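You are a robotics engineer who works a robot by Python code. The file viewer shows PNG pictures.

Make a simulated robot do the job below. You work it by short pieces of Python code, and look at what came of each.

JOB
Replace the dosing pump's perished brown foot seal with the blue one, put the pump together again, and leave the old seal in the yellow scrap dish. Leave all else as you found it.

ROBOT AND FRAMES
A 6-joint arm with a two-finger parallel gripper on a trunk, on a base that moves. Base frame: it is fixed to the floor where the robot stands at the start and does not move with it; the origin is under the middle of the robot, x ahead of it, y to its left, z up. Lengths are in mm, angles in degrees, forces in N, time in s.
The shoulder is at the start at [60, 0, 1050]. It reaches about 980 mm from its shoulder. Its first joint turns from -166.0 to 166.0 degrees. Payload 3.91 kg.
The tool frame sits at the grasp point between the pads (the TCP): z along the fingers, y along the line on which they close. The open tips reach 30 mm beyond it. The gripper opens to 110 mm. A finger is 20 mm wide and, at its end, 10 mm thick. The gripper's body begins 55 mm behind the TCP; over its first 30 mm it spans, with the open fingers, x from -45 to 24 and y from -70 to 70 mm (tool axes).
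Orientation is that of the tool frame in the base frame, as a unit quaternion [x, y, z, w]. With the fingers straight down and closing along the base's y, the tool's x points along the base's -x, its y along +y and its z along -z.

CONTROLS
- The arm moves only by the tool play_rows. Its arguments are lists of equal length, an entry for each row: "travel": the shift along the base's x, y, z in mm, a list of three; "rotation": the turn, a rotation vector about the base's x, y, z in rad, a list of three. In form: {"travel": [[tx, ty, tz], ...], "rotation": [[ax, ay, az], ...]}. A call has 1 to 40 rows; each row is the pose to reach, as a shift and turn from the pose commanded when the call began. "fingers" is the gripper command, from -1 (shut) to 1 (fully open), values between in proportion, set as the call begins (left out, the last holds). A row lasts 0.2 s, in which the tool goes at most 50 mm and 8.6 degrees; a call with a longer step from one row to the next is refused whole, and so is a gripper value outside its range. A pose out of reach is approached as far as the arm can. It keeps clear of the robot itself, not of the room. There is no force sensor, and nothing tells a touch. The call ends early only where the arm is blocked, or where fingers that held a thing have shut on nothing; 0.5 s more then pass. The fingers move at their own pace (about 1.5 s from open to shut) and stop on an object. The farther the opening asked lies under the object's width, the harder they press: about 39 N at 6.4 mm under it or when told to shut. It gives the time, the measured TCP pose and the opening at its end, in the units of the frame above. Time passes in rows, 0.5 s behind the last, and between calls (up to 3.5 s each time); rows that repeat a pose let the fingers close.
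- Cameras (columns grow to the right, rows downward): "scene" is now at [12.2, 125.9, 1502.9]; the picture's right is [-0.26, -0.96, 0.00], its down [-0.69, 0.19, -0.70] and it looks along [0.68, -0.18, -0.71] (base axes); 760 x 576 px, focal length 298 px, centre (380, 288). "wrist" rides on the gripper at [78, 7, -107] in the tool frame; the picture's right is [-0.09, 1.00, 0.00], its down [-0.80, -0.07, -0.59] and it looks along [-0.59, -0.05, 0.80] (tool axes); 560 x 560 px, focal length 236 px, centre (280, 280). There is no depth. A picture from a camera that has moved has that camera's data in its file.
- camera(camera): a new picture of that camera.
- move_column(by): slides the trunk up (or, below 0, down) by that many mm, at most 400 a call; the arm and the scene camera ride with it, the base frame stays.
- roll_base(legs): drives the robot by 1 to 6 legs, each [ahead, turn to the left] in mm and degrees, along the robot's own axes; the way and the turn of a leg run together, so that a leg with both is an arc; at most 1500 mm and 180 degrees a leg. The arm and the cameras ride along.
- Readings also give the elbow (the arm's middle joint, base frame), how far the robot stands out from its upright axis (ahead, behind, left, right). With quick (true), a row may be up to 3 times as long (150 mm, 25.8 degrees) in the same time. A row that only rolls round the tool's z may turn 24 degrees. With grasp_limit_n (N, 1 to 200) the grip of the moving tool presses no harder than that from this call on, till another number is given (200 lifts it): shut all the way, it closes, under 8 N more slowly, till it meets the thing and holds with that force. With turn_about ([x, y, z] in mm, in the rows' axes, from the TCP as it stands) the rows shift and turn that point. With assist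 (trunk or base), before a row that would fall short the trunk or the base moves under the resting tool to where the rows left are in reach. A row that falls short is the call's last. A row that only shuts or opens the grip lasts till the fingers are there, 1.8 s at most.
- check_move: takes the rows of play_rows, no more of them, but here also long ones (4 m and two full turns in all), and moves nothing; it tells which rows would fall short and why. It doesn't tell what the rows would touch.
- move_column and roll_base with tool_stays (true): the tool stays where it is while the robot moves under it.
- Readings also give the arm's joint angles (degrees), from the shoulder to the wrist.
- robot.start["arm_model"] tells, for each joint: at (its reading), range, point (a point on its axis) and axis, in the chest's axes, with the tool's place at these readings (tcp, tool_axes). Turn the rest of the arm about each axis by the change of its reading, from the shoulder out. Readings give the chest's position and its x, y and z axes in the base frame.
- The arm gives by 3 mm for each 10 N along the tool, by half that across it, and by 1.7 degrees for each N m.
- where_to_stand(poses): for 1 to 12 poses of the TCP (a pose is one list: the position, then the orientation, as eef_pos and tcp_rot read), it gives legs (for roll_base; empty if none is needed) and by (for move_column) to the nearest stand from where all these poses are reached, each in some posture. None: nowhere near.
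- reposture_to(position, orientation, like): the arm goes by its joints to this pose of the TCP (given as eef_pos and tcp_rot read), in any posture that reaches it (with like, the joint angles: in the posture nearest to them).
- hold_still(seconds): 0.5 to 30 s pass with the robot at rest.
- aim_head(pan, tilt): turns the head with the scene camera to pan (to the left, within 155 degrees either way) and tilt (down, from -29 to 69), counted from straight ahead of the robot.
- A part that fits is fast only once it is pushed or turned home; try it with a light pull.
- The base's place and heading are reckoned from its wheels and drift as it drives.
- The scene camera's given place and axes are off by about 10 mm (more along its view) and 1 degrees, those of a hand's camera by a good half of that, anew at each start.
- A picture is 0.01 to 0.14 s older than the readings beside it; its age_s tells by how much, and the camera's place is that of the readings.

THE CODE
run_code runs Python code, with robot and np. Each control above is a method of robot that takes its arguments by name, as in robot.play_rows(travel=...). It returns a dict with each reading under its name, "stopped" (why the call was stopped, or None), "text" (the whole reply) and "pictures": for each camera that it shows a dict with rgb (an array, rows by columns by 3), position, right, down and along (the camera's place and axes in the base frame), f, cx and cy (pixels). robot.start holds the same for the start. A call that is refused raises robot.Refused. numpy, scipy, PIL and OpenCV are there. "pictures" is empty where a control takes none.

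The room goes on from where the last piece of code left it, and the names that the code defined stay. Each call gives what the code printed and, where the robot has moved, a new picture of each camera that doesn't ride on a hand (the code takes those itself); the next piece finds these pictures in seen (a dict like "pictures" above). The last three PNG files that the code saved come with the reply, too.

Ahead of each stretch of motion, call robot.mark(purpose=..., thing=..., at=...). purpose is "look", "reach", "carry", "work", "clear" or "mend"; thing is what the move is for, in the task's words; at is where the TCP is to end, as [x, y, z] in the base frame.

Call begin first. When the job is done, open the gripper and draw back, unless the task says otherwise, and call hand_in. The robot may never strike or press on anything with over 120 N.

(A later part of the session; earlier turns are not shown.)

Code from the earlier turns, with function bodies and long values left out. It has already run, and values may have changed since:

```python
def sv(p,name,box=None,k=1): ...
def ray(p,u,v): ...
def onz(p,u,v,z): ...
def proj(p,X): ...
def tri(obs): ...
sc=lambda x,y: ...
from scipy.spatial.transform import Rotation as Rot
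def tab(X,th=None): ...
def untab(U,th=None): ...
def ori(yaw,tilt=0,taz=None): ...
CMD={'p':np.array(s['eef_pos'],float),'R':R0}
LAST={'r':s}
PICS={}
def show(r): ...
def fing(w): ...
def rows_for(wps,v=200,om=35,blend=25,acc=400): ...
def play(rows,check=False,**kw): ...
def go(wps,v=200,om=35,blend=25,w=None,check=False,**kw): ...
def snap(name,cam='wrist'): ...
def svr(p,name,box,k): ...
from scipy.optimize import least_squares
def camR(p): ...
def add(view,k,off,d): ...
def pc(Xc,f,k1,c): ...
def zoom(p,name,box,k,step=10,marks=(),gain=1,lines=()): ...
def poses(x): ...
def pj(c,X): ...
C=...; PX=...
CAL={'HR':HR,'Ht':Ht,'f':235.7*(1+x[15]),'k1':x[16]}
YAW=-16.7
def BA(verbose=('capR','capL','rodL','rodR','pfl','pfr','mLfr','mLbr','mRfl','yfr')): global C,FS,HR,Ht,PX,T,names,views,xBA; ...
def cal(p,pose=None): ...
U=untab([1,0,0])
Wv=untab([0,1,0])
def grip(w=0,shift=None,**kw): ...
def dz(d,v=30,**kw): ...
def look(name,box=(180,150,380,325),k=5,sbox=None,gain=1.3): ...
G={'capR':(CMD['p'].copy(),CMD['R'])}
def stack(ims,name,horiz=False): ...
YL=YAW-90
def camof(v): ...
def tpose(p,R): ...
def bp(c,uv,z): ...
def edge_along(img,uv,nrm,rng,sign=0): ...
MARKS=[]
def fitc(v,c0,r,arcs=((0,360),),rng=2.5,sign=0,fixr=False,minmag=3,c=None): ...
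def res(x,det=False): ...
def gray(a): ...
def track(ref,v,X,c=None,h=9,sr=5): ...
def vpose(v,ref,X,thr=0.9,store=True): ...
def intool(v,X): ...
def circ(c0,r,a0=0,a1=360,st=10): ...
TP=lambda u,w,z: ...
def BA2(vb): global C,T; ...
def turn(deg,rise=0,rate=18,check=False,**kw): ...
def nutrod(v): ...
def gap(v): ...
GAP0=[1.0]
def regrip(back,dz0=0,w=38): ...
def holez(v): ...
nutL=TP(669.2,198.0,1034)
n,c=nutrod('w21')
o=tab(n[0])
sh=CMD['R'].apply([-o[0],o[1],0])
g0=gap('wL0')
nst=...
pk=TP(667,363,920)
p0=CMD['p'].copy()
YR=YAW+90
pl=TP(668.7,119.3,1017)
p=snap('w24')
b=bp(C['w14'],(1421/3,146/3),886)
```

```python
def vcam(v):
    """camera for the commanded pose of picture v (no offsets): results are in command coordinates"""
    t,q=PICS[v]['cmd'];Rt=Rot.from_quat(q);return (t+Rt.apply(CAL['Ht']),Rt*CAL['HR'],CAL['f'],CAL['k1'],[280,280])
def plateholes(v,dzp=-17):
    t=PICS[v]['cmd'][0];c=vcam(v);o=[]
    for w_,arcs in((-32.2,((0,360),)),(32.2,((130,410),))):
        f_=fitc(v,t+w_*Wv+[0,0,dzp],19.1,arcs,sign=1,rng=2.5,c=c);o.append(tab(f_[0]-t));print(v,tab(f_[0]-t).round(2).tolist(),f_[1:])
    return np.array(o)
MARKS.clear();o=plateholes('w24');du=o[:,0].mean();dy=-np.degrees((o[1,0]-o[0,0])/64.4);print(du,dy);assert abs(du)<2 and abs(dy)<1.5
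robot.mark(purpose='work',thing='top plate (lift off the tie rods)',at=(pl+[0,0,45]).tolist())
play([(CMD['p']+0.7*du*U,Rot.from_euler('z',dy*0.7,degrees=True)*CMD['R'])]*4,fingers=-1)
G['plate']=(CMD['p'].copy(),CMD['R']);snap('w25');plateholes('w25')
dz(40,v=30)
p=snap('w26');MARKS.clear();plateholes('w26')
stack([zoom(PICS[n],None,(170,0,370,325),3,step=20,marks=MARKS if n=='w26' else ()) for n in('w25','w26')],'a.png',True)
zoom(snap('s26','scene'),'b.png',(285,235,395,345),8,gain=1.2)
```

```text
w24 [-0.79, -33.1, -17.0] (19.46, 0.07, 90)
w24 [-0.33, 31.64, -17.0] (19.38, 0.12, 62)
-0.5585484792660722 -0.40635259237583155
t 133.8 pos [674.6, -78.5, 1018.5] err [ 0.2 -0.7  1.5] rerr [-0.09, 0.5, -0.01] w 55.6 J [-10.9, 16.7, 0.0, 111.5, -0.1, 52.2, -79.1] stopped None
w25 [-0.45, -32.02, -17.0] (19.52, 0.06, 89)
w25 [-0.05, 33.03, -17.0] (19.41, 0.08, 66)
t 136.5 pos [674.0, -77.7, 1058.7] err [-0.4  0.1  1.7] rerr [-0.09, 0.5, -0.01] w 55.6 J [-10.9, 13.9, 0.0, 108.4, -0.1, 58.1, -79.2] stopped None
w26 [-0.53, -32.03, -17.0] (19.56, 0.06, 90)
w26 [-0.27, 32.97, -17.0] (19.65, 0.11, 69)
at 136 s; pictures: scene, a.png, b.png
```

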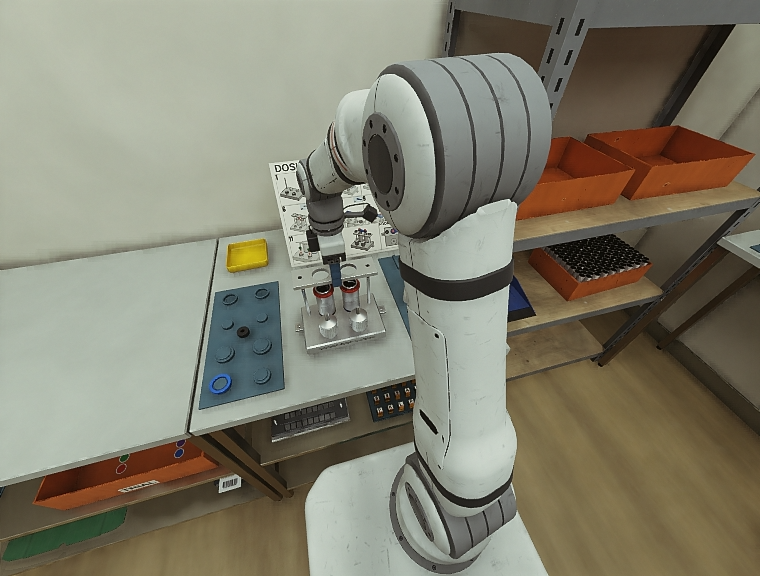

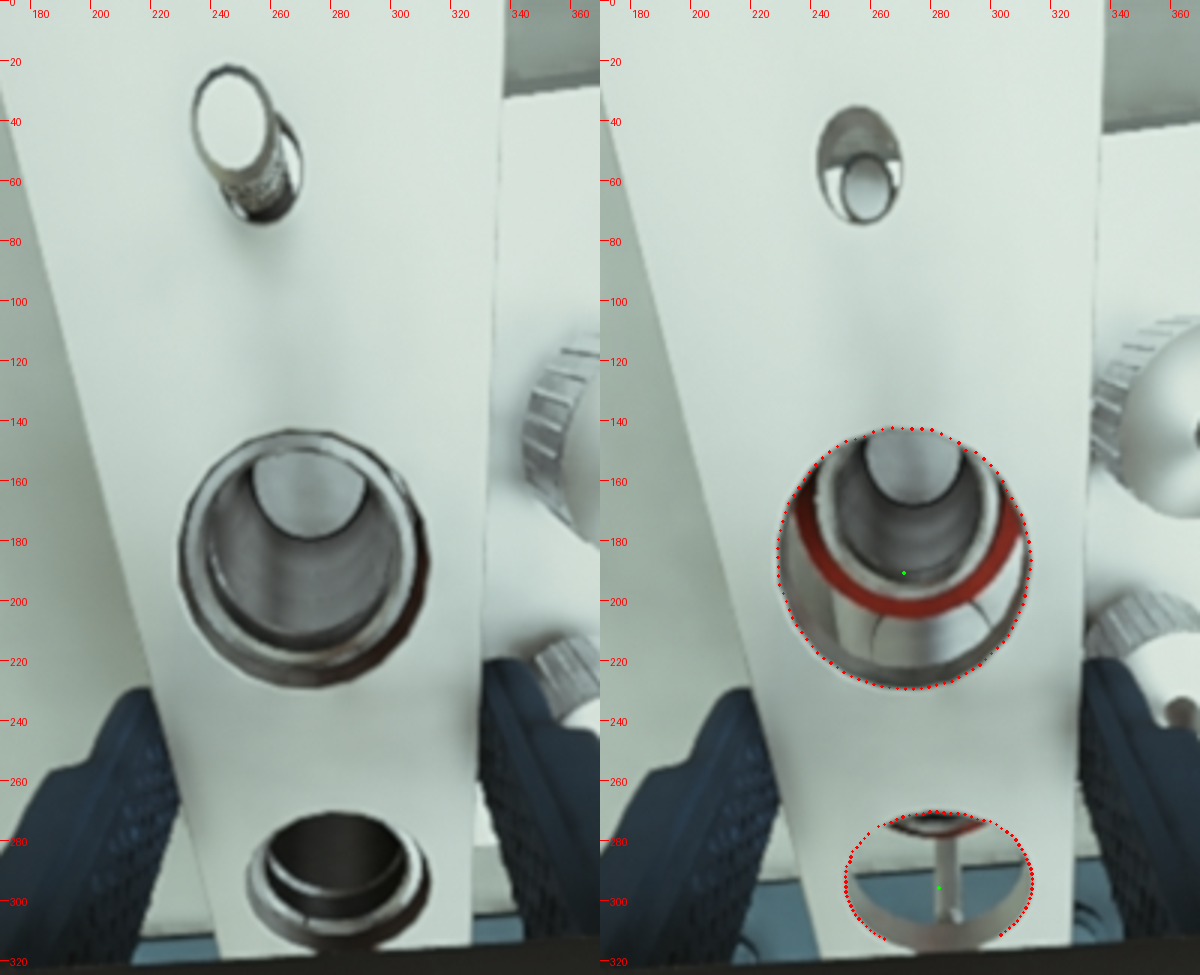

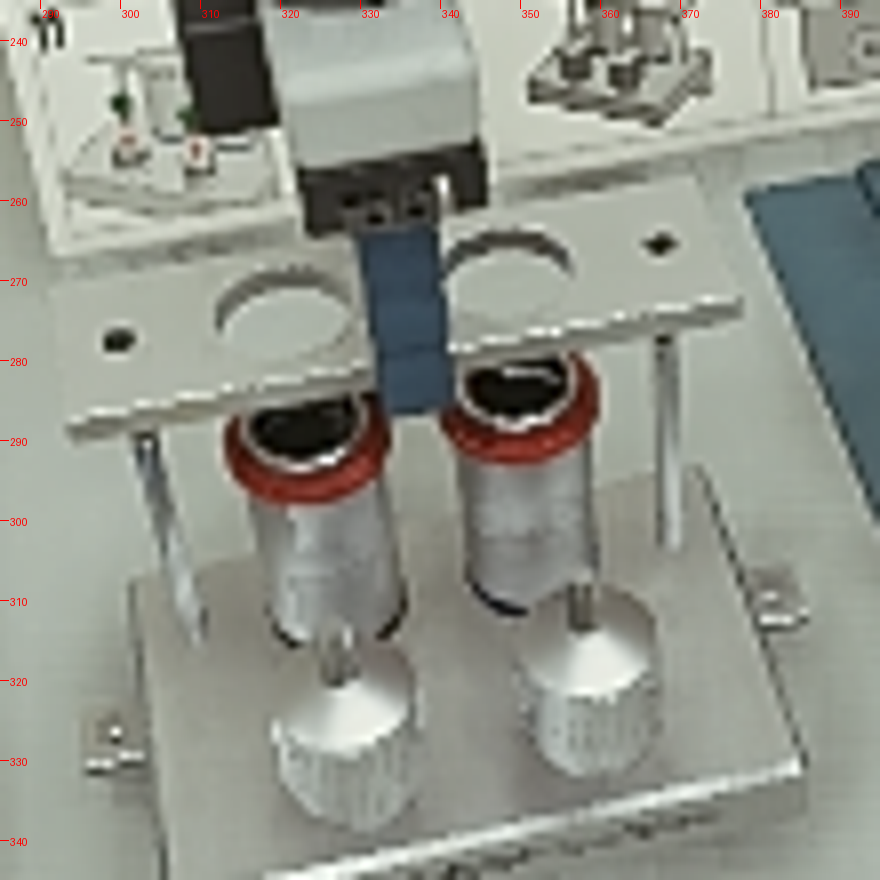

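```python
sh_=[tab(bp(vcam('w24'),(335/3,885/3),882)),tab(bp(C['w2'],(476/2.5,548/2.5),882))];print(sh_);assert min(a[0] for a in sh_)>878
c=vcam('w26');t=PICS['w26']['cmd'][0];e=tab(bp(c,(272,229.5),t[2]-15.5));print(e,[tab(bp(c,(272,222),t[2]-z)) for z in(23,24,25,26)])
pk=TP(822,-109,918.5)
robot.mark(purpose='carry',thing='top plate (to the rails of the right mat)',at=pk.tolist())
go([(CMD['p']+[0,0,22],None,70),(TP(815,-60,1070),None,160),(pk+[0,0,80],None,140),(pk+[0,0,12],None,100),(pk,None,25)],blend=30)
p=snap('w27');zoom(p,'a.png',(0,0,560,330),2,step=20);plateholes('w27')
```

```text
[array([897. , 232.7, 882. ]), array([ 892.7, -191. ,  882. ])]
[ 669.6  105.9 1041.5] [array([ 669.8,  105.1, 1034. ]), array([ 669.8,  105.5, 1033. ]), array([ 669.9,  105.9, 1032. ]), array([ 670. ,  106.3, 1031. ])]
t 140.6 pos [756.6, -341.3, 922.2] err [ 0.6 -0.7  3.7] rerr [-0.11, 0.34, 0.15] w 55.6 J [12.9, 43.9, 0.0, 81.8, -0.3, 54.5, -102.8] stopped None
w27 [-0.49, -31.92, -17.0] (19.49, 0.06, 90)
w27 [-0.17, 32.96, -17.0] (19.34, 0.07, 70)
at 141 s; pictures: scene, a.png
```

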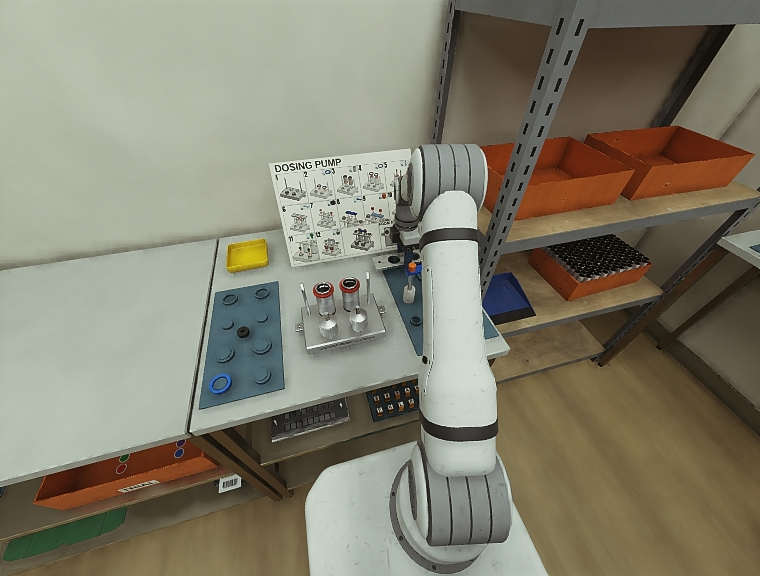

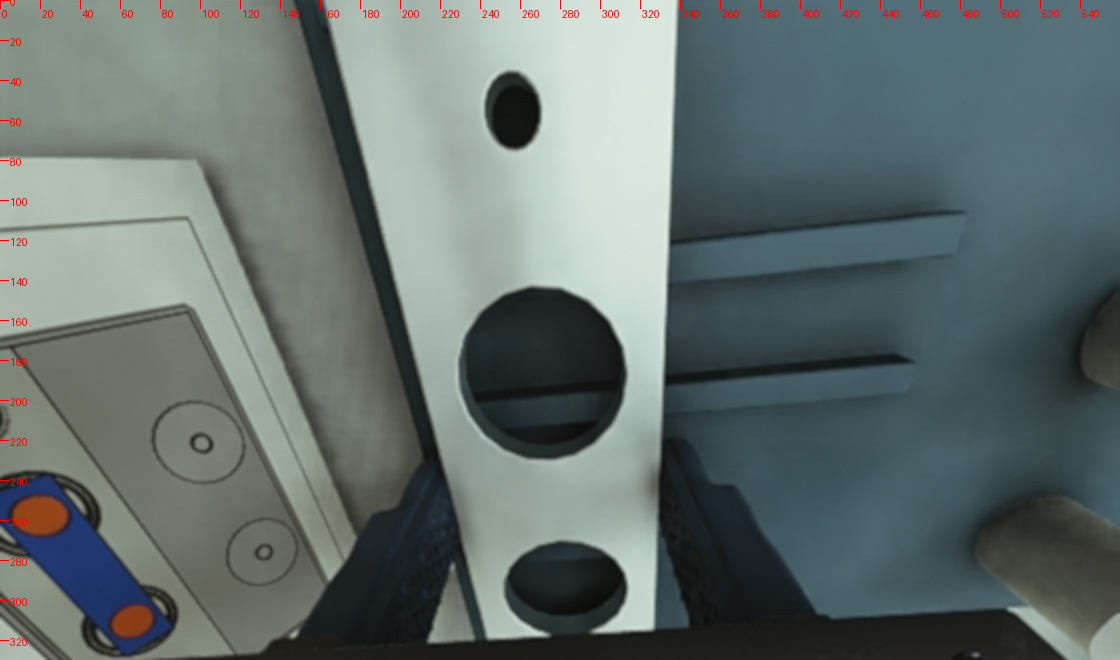

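```python
robot.mark(purpose='clear',thing='top plate',at=(pk+[0,0,60]).tolist())
play([(CMD['p']+[0,0,1.8],CMD['R'])]*2)
grip(72)
G['platepark']=(CMD['p'].copy(),CMD['R']);snap('w28');plateholes('w28')
hs=TP(668.7,151.3,1024)
robot.mark(purpose='reach',thing='left red head seal',at=(hs+[0,0,-10]).tolist())
go([(CMD['p']+[0,0,30],None,100),(TP(800,-70,1075),ori(25),170),(TP(720,70,1095),ori(-45),170),(hs+[0,0,48],ori(YL),170),(hs,None,70)],om=41,w=68,blend=30)
p=snap('w29');zoom(p,'a.png',(130,0,430,330),4,step=20);zoom(snap('s29','scene'),'b.png',(270,215,380,325),8,gain=1.2)
```

```text
t 141.1 pos [756.5, -341.2, 922.3] err [ 0.5 -0.6  2. ] rerr [-0.14, 0.18, 0.15] w 55.6 J [12.9, 43.8, 0.0, 82.0, -0.2, 54.4, -102.9] stopped None
t 141.9 pos [755.0, -340.4, 921.6] err [-1.   0.2  1.3] rerr [-0.14, 0.18, 0.15] w 72.2 J [12.9, 43.8, 0.0, 82.1, -0.2, 54.2, -102.9] stopped None
w28 [-0.68, -31.49, -17.0] (19.71, 0.07, 90)
w28 [-0.33, 34.16, -17.0] (19.57, 0.06, 70)
t 148.1 pos [682.9, -47.4, 1024.3] err [-1.1 -0.2  0.3] rerr [-0.05, -0.32, 0.03] w 68.1 J [-14.8, 16.8, 0.0, 110.2, -0.2, 52.8, 104.5] stopped None
at 148 s; pictures: scene, a.png, b.png
```

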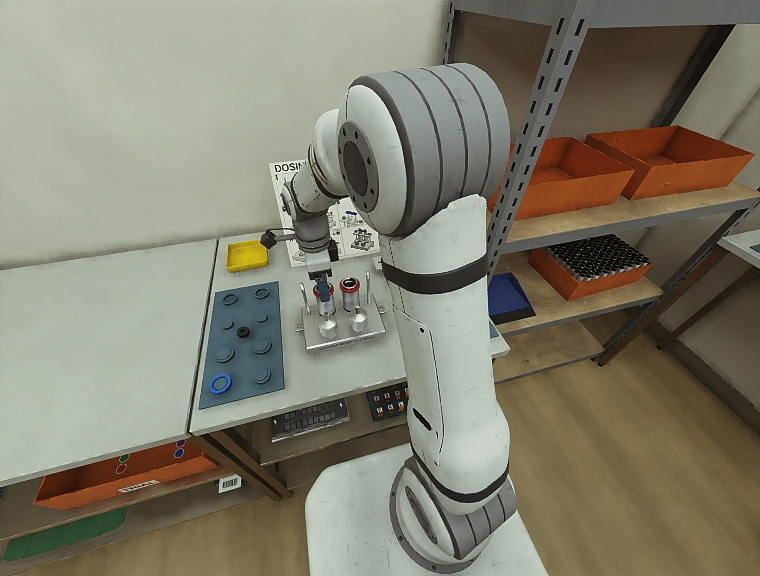

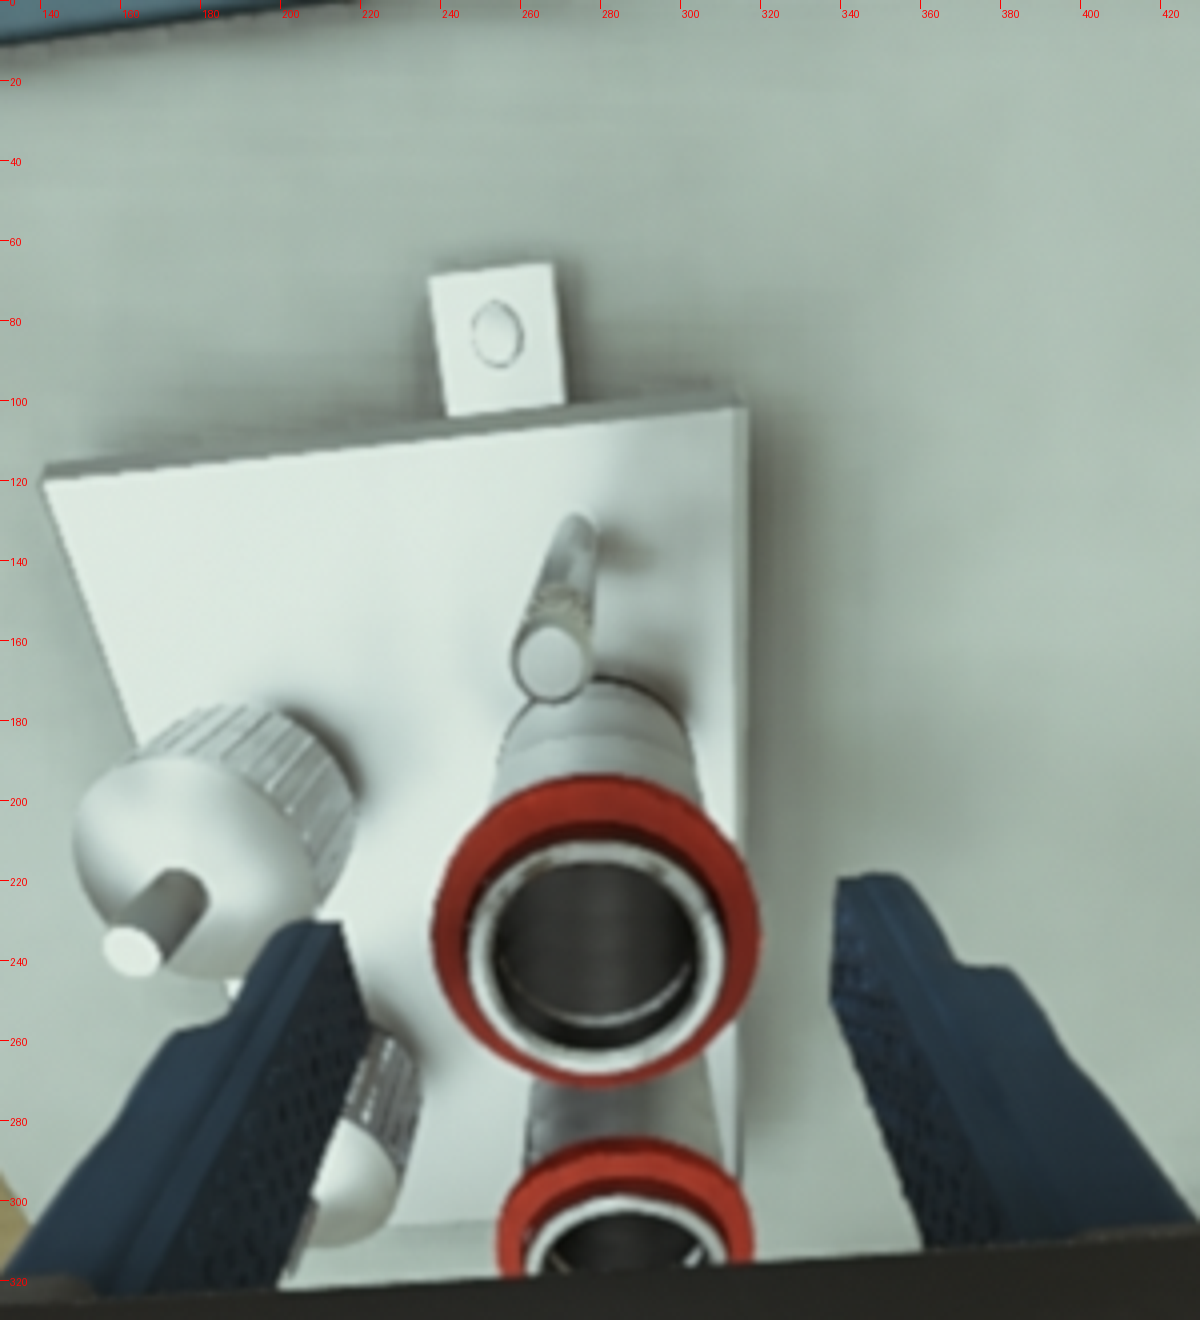

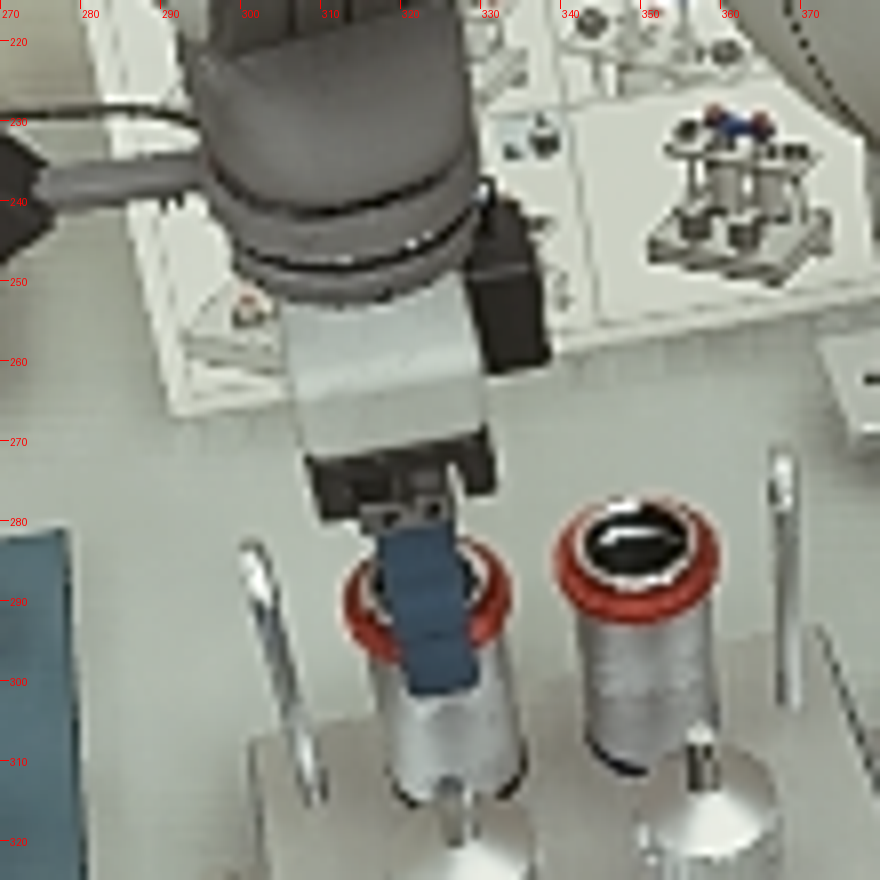

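```python
def pf(n,f_): print(n,tab(f_[0]).round(2).tolist(),f_[1:]);return f_
c=vcam('w29');MARKS.clear()
for z in (989,991,993): pf('seal top far',fitc('w29',TP(669,151.3,z),24.5,((170,370),),c=c))
for z in (983,985,987): pf('seal bot near',fitc('w29',TP(669,151.3,z),24.5,((20,160),),c=c))
for z in (996,998): pf('neck in',fitc('w29',TP(669,151.3,z),15.3,((0,360),),c=c,sign=1));pf('neck out',fitc('w29',TP(669,151.3,z),18.6,((0,360),),c=c,sign=-1))
zoom(PICS['w29'],'a.png',(225,160,335,290),6,marks=MARKS[2:4]+MARKS[8:10]+MARKS[-4:])
c=vcam('w22');MARKS.clear()
for z in (892,894,896,898): pf('B1 top',fitc('w22',TP(619.5,321.5,z),18.5,((-70,60),),c=c,sign=-1,rng=3));pf('B1 ped',fitc('w22',TP(619.5,321.5,z-4),24,((-70,60),),c=c,sign=-1,rng=3))
zoom(PICS['w22'],'b.png',(340,190,450,285),7,marks=MARKS[8:12],gain=1.4)
print(tab(PX['B1']),tab(PX['blue']),tab(PX['C1']))
```

```text
seal top far [669.26, 152.75, 989.0] (25.23, 0.3, 34)
seal top far [669.39, 151.11, 991.0] (24.76, 0.06, 44)
seal top far [669.5, 152.09, 993.0] (24.38, 0.06, 45)
seal bot near [669.32, 149.85, 983.0] (25.1, 0.04, 34)
seal bot near [669.42, 150.81, 985.0] (24.73, 0.04, 34)
seal bot near [669.53, 151.76, 987.0] (24.37, 0.04, 34)
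neck in [669.49, 151.72, 996.0] (15.54, 0.09, 77)
neck out [669.46, 151.03, 996.0] (18.82, 0.1, 90)
neck in [669.6, 152.75, 998.0] (15.28, 0.09, 77)
neck out [669.57, 152.06, 998.0] (18.51, 0.1, 90)
B1 top [615.83, 319.17, 892.0] (21.4, 0.1, 31)
B1 ped [619.5, 321.5, 888.0] (24.0, 0.0, 0)
B1 top [619.38, 319.08, 894.0] (19.09, 0.19, 29)
B1 ped [619.5, 321.5, 890.0] (24.0, 0.0, 0)
B1 top [621.98, 319.78, 896.0] (17.55, 0.12, 24)
B1 ped [619.5, 321.5, 892.0] (24.0, 0.0, 0)
B1 top [624.15, 320.32, 898.0] (16.31, 0.14, 23)
B1 ped [619.5, 321.5, 894.0] (24.0, 0.0, 0)
[615.9 319.5 897.5] [536.4 406.  898.9] [706.9 320.2 891.2]
at 148 s; pictures: a.png, b.png
```

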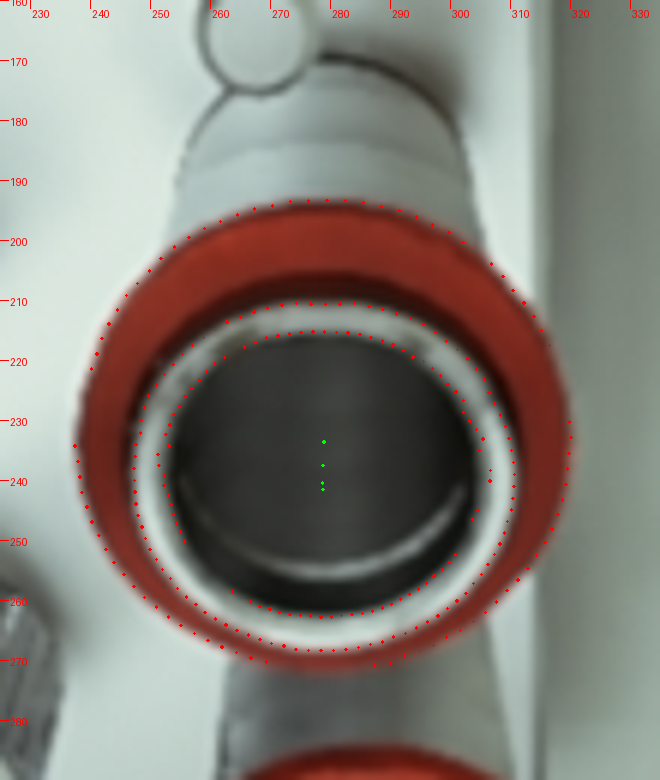

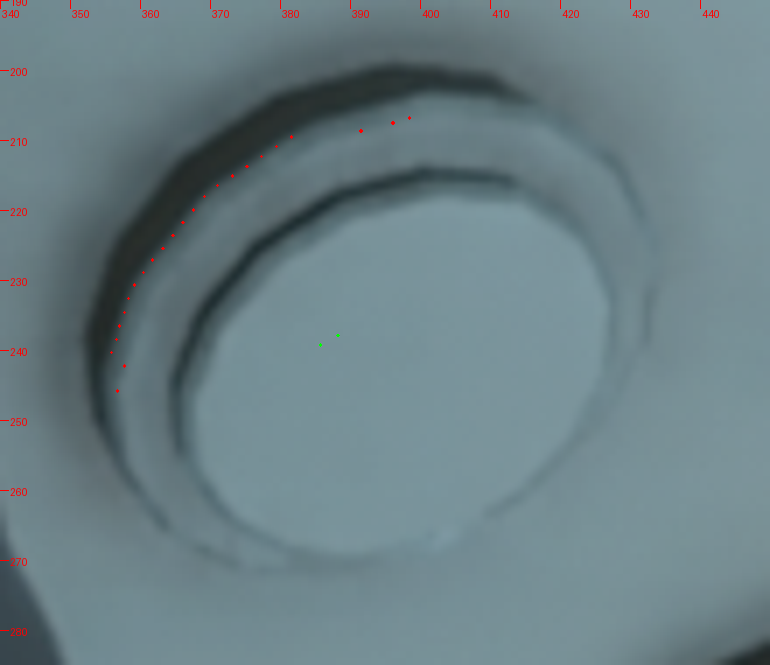

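```python
def cfit(c,pts,z,k=1,off=(0,0)):
    X=bp(c,np.array(pts)/k+off,z)[:,:2];so=least_squares(lambda q:np.linalg.norm(X-q[:2],axis=1)-q[2],[*X.mean(0),20]);return tab([*so.x[:2],z]).round(1).tolist(),round(so.x[2],1)
c=vcam('w22')
print('bot',cfit(c,[(85,340),(120,230),(230,125),(390,62),(490,72),(100,425)],885,7,(340,190)))
for z in(890,892,894): print('ped',cfit(c,[(113,390),(150,260),(260,150),(420,92),(520,103),(620,180),(655,260),(640,350),(280,570),(160,510)],z,7,(340,190)))
for z in(894,896,898): print('top',cfit(c,[(190,420),(215,330),(290,248),(400,200),(480,195),(560,225),(610,310),(580,420),(490,510),(370,553),(260,535)],z,7,(340,190)))
g=TP(669.2,151.1,1012.5)
robot.mark(purpose='reach',thing='left red head seal',at=g.tolist())
go([(g,None)],v=40,w=60)
snap('w30')
robot.mark(purpose='work',thing='left red head seal (lift off the barrel)',at=(g+[0,0,22]).tolist())
grip(0,grasp_limit_n=25)
G['head']=(CMD['p'].copy(),CMD['R']);snap('w31')
dz(22,v=25)
snap('w32')
stack([zoom(PICS[n],None,(222,170,334,300),4,gain=1.3) for n in('w30','w31','w32')],'a.png',True)
zoom(snap('s32','scene'),'b.png',(290,255,380,325),8,gain=1.2)
```

```text
bot ([615.7, 319.2, 885.0], np.float64(21.8))
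ped ([614.0, 319.2, 890.0], np.float64(22.1))
ped ([615.5, 319.1, 892.0], np.float64(21.7))
ped ([617.0, 319.0, 894.0], np.float64(21.4))
top ([612.9, 319.7, 894.0], np.float64(16.8))
top ([614.5, 319.5, 896.0], np.float64(16.5))
top ([616.0, 319.4, 898.0], np.float64(16.2))
t 149.1 pos [683.5, -47.2, 1013.0] err [-0.9  0.4  0.5] rerr [-0.02, -0.16, 0.03] w 60.4 J [-14.7, 17.6, 0.0, 110.9, -0.2, 51.2, 104.4] stopped None
t 150.0 pos [683.8, -47.2, 1013.3] err [-0.6  0.4  0.8] rerr [-0.02, -0.16, 0.03] w 49.2 J [-14.7, 17.7, 0.0, 110.9, -0.2, 51.3, 104.4] stopped None
t 151.6 pos [685.2, -47.5, 1035.9] err [0.8 0.1 1.4] rerr [-0.02, -0.16, 0.03] w 49.2 J [-14.7, 16.1, 0.0, 109.2, -0.2, 54.5, 104.4] stopped None
at 152 s; pictures: scene, a.png, b.png
```

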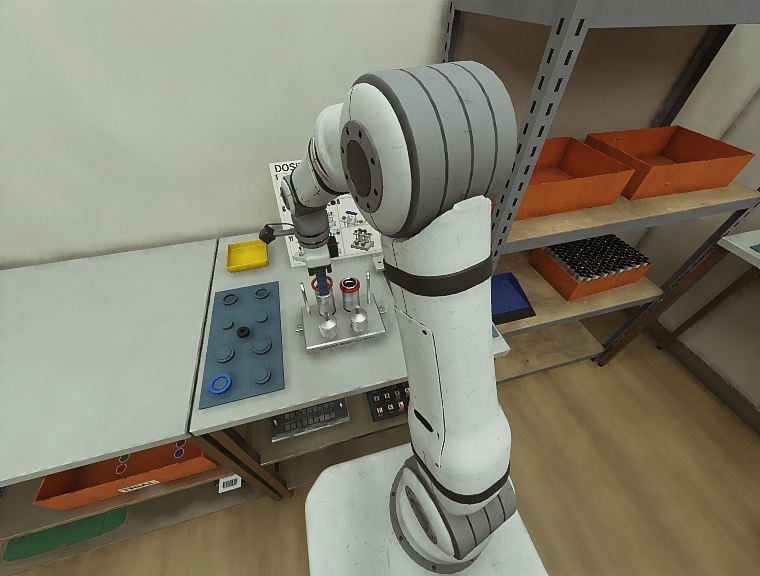

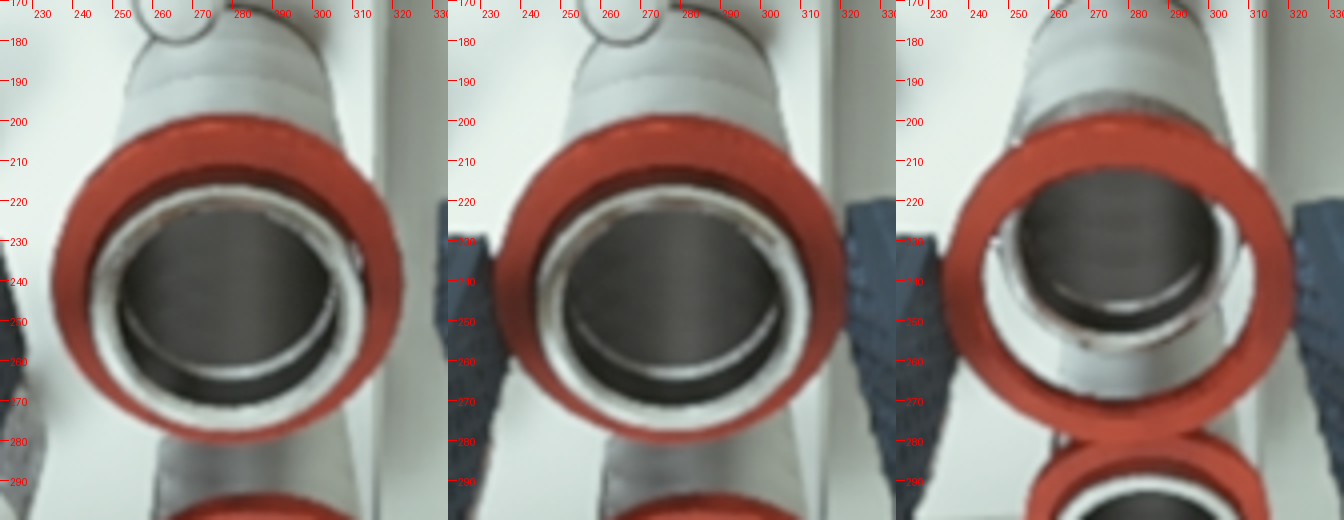

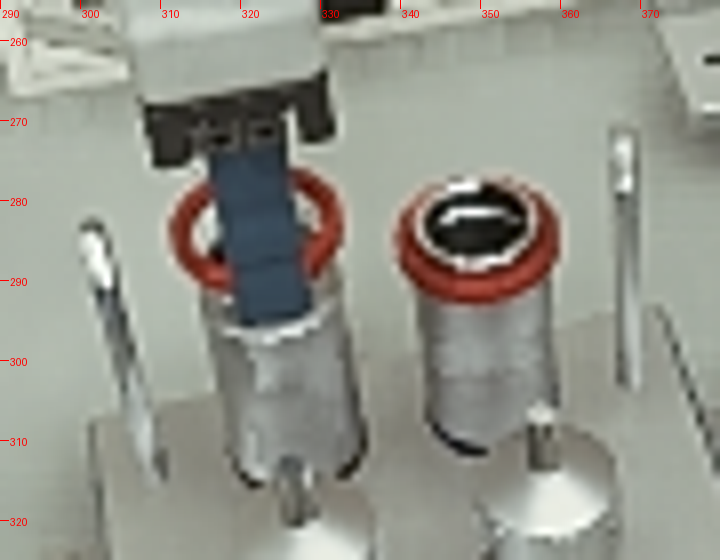

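```python
pk=TP(615.7,319.5,919.3)
robot.mark(purpose='carry',thing='left red head seal (to its boss on the left mat)',at=pk.tolist())
go([(CMD['p']+[0,0,36],None,90),(TP(625,290,1062),None,160),(pk+[0,0,85],None,140),(pk+[0,0,14],None,100),(pk,None,25)],blend=30)
snap('w33');assert LAST['r']['eef_pos'][2]-pk[2]<3.5
robot.mark(purpose='clear',thing='left red head seal',at=(pk+[0,0,60]).tolist())
grip(62)
G['headpark']=(CMD['p'].copy(),CMD['R']);snap('w34')
stack([zoom(PICS[n],None,(212,170,344,300),4,gain=1.3) for n in('w33','w34')],'c.png',True)
g=TP(669.2,151.1,992)
robot.mark(purpose='reach',thing='left barrel',at=g.tolist())
go([(pk+[0,0,85],None,120),(TP(625,290,1066),None,160),(g+[0,0,80],None,160),(g+[0,0,40],None,110),(g,None,60)],blend=30,w=60)
p=snap('w35');zoom(p,'a.png',(160,120,400,330),4,step=20);zoom(snap('s35','scene'),'b.png',(270,235,380,345),7,gain=1.2)
```

```text
t 155.2 pos [680.6, 129.5, 922.9] err [-0.9  0.4  3.6] rerr [-0.05, -0.32, 0.03] w 49.2 J [-35.7, 28.5, 0.0, 111.0, -0.4, 40.4, 125.7] stopped None
Traceback (most recent call last):
  File "code43", line 5, in <module>
    snap('w33');assert LAST['r']['eef_pos'][2]-pk[2]<3.5
                       ^^^^^^^^^^^^^^^^^^^^^^^^^^^^^^^^^
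AssertionError
at 155 s; pictures: scene
```

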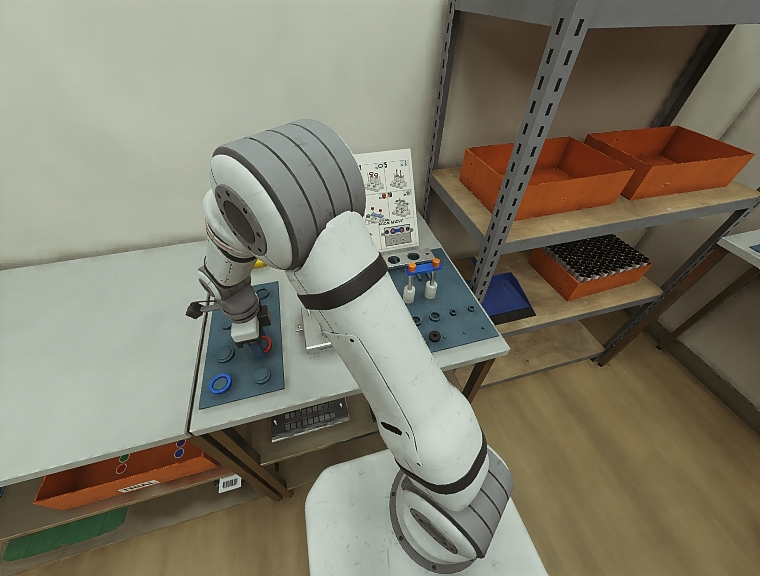

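```python
stack([zoom(PICS[n],None,(212,170,344,300),5,gain=1.5) for n in('w32','w33')],'a.png',True)
zoom(PICS['w33'],'b.png',(0,0,560,330),2,step=20,gain=1.2)
```

```text
at 155 s; pictures: a.png, b.png
```

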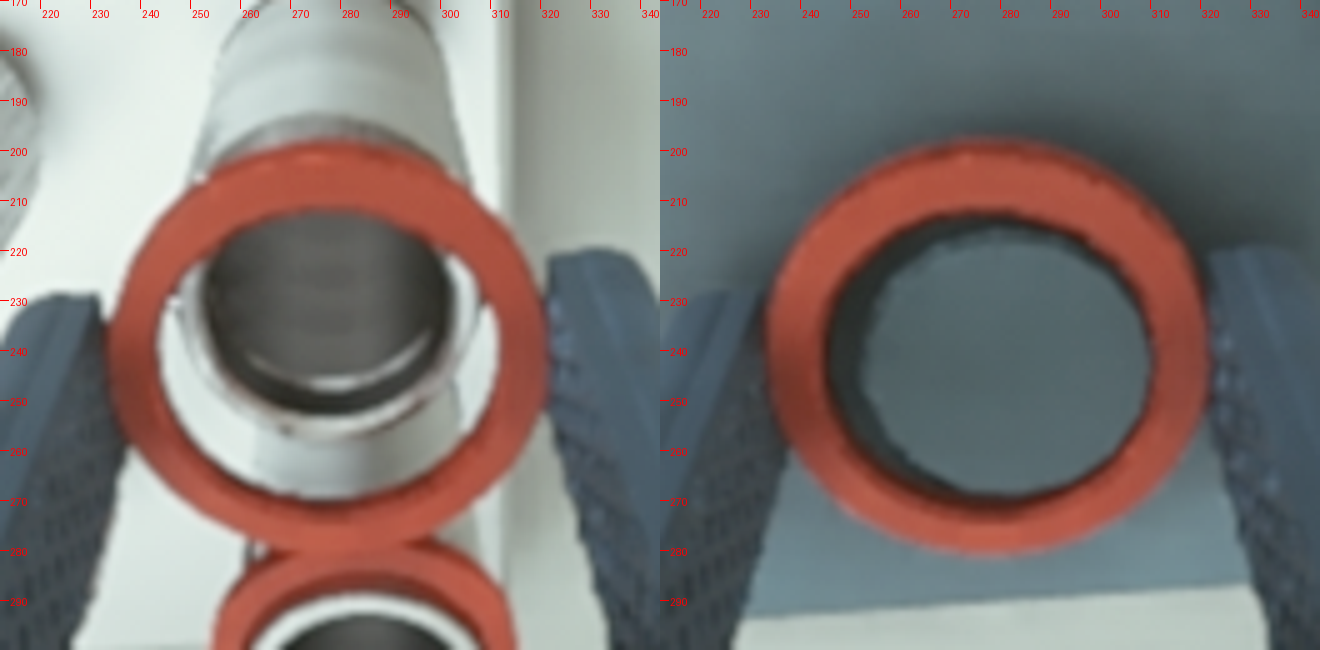

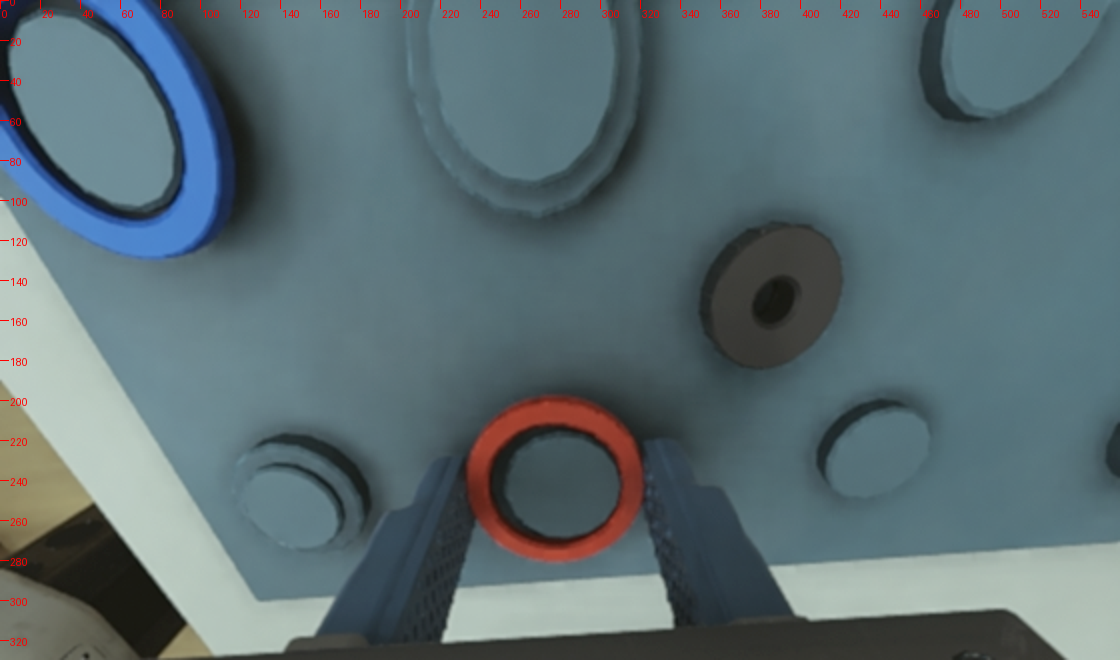

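```python
robot.mark(purpose='clear',thing='left red head seal',at=(pk+[0,0,60]).tolist())
play([(CMD['p']+1.6*U+[0,0,1.0],CMD['R'])]*2)
grip(62)
pk=CMD['p'].copy()
G['headpark']=(CMD['p'].copy(),CMD['R']);snap('w34')
stack([zoom(PICS[n],None,(212,170,344,300),3,gain=1.3) for n in('w33','w34')],'c.png',True)
g=TP(669.2,151.1,992)
robot.mark(purpose='reach',thing='left barrel',at=g.tolist())
go([(pk+[0,0,85],None,120),(TP(625,290,1066),None,160),(g+[0,0,80],None,160),(g+[0,0,40],None,110),(g,None,60)],blend=30,w=60)
p=snap('w35');zoom(p,'a.png',(160,120,400,330),4,step=20);zoom(snap('s35','scene'),'b.png',(270,235,380,345),7,gain=1.2)
```

```text
t 155.7 pos [680.7, 129.4, 922.9] err [-2.4  0.8  2.6] rerr [-0.02, -0.16, 0.03] w 49.2 J [-35.7, 28.5, 0.0, 110.9, -0.2, 40.6, 125.5] stopped None
t 156.5 pos [682.1, 127.7, 921.5] err [-1.  -0.9  1.2] rerr [-0.02, -0.16, 0.03] w 62.1 J [-35.5, 28.7, 0.0, 110.8, -0.3, 40.4, 125.4] stopped None
t 160.4 pos [683.9, -46.6, 992.2] err [-0.5  1.   0.2] rerr [-0.02, -0.16, 0.03] w 59.1 J [-14.8, 19.5, 0.0, 112.0, -0.2, 48.3, 104.6] stopped None
at 160 s; pictures: scene, c.png, a.png, b.png
```

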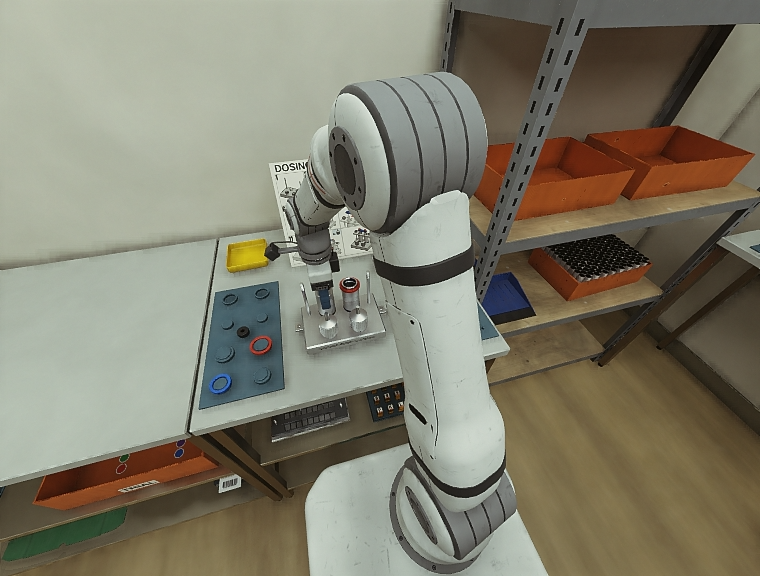

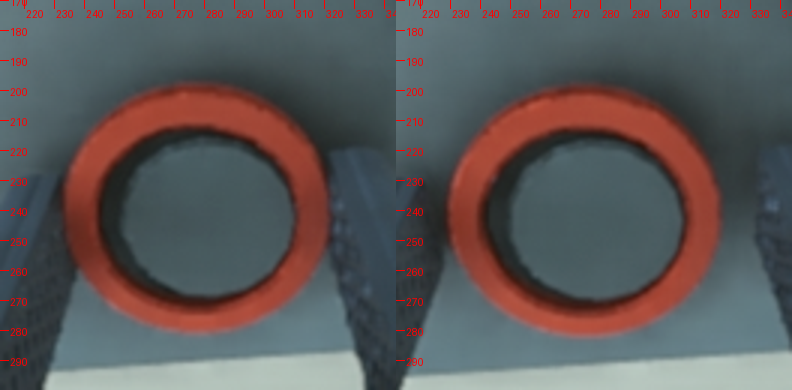

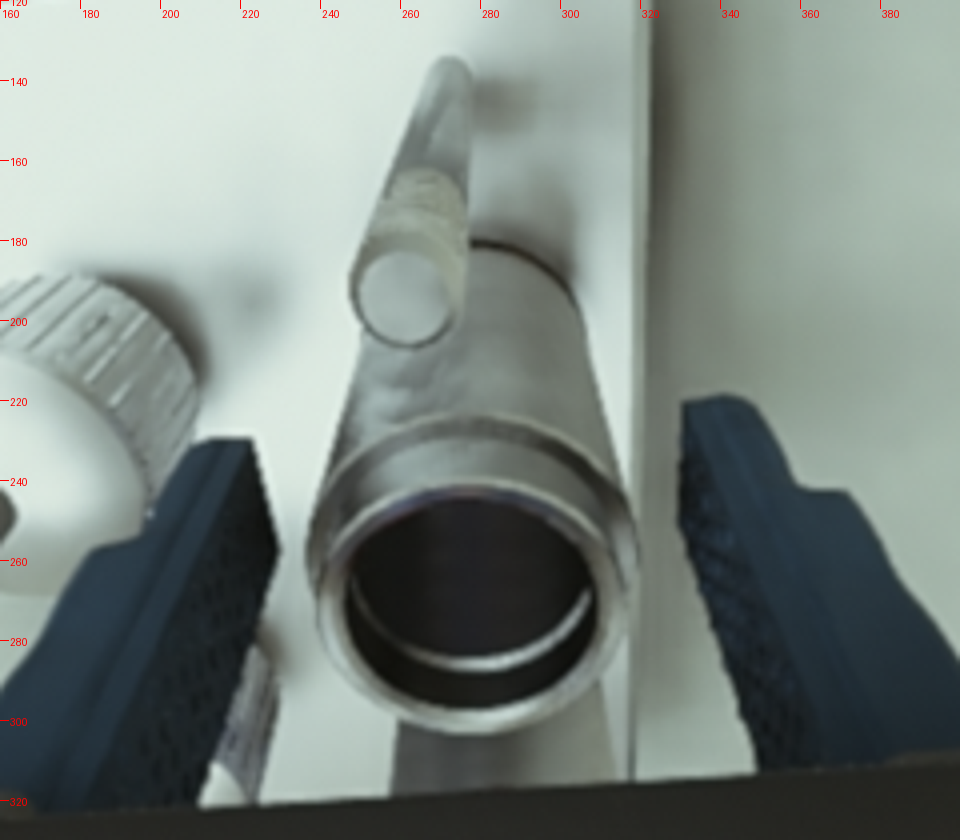

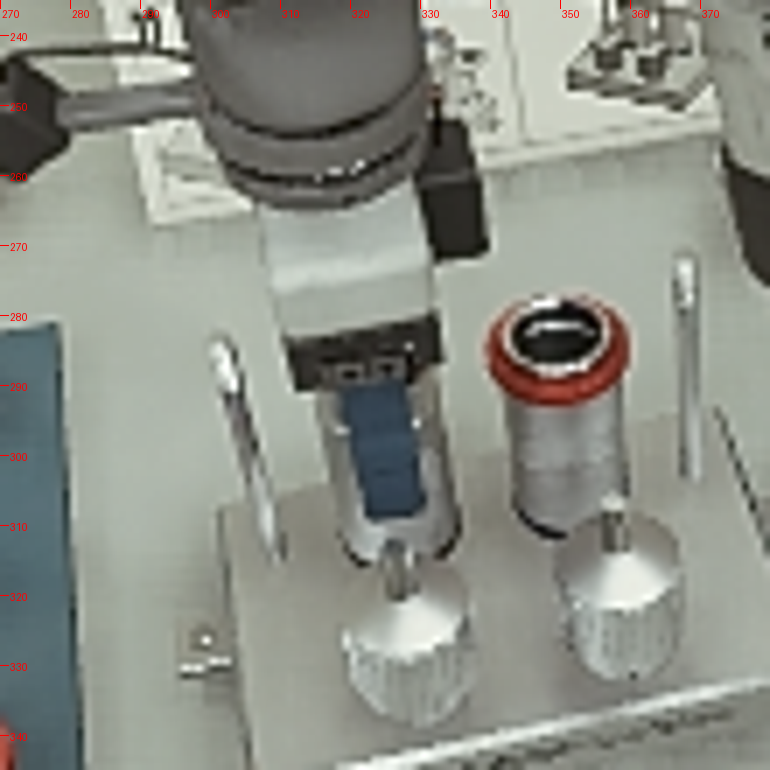

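```python
def neck(v,dzn=4.3,q=True):
    t=PICS[v]['cmd'][0];f_=fitc(v,t+[0,0,dzn],15.5,((0,360),),c=vcam(v),sign=1,rng=3);o=tab(f_[0]-t);print(v,'neck',o.round(2).tolist(),f_[1:]);return o
o=neck('w35')
robot.mark(purpose='work',thing='left barrel (lift off its foot)',at=(g+[0,0,30]).tolist())
grip(0,grasp_limit_n=200)
G['barrel']=(CMD['p'].copy(),CMD['R']);snap('w36');neck('w36')
dz(28,v=20)
snap('w37');neck('w37')
stack([zoom(PICS[n],None,(222,150,334,310),5,gain=1.2) for n in('w36','w37')],'a.png',True)
zoom(snap('s37','scene'),'b.png',(290,265,380,345),8,gain=1.2)
```

```text
w35 neck [0.51, -0.3, 4.3] (15.31, 0.07, 89)
t 162.2 pos [685.8, -46.5, 990.9] err [ 1.4  1.1 -1.1] rerr [0.02, 0.16, 0.12] w 42.6 J [-14.7, 19.6, 0.0, 111.9, 0.0, 48.4, 104.4] stopped None
w36 neck [-0.08, 0.07, 4.3] (16.29, 0.14, 66)
t 164.8 pos [683.9, -47.1, 1019.6] err [-0.5  0.5 -0.4] rerr [0.02, 0.16, 0.12] w 42.6 J [-14.6, 17.1, 0.0, 110.4, 0.0, 52.5, 104.3] stopped None
w37 neck [-0.13, -0.01, 4.3] (16.3, 0.13, 64)
at 165 s; pictures: scene, a.png, b.png
```

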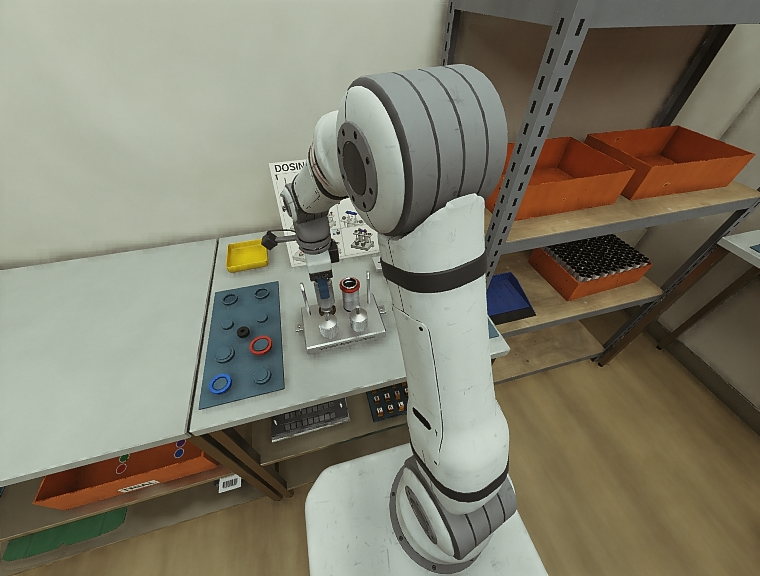

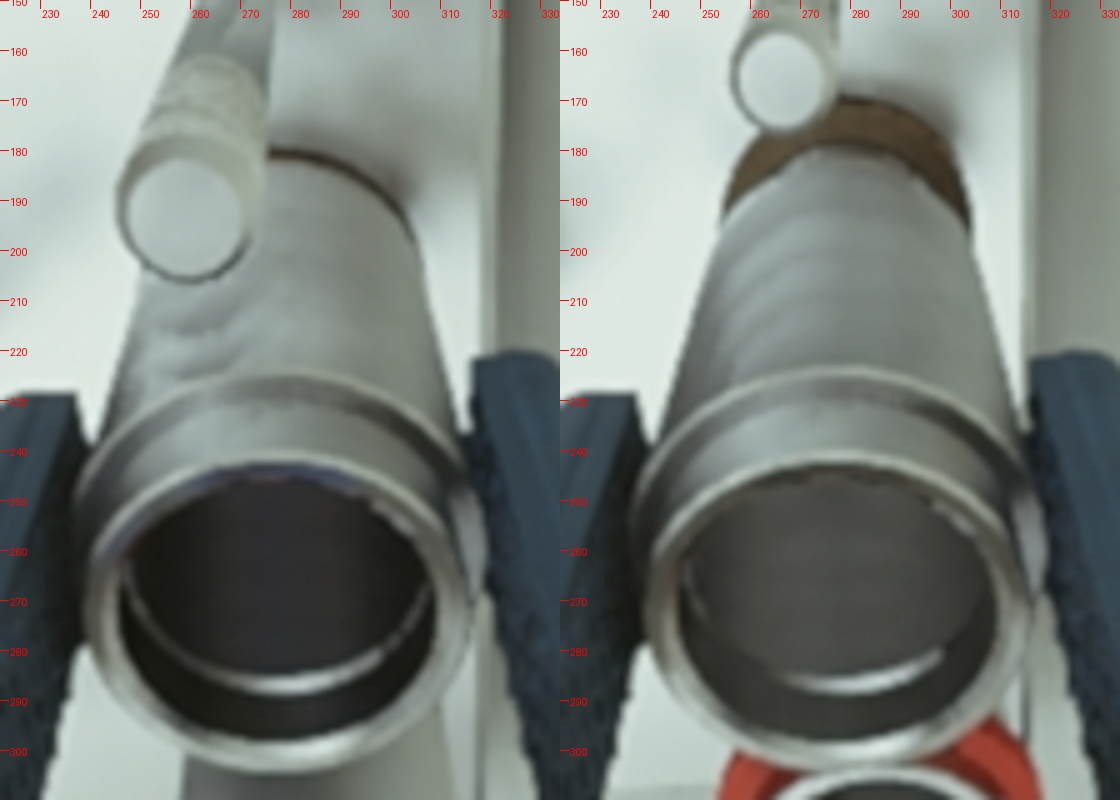

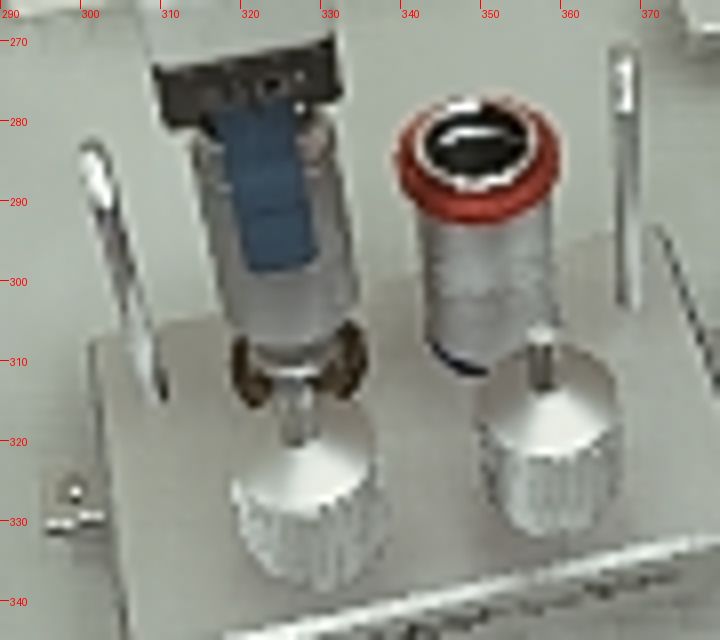

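```python
pk=TP(753,363,964)
robot.mark(purpose='carry',thing='left barrel (to the left mat)',at=pk.tolist())
go([(CMD['p']+[0,0,16],None,70),(TP(742,165,1042),None,130),(TP(753,345,1036),None,160),(pk+[0,0,45],None,120),(pk+[0,0,12],None,90),(pk,None,25)],blend=30)
p=snap('w38');neck('w38');zoom(p,'a.png',(0,0,560,330),2,step=20,gain=1.2)
```

```text
t 168.6 pos [825.5, 129.5, 965.0] err [-0.1 -1.8  1. ] rerr [0.02, 0.16, 0.12] w 42.6 J [-31.5, 41.6, 0.0, 78.6, 0.0, 59.7, 121.2] stopped None
w38 neck [-0.2, -0.01, 4.3] (16.3, 0.13, 63)
at 169 s; pictures: scene, a.png
```

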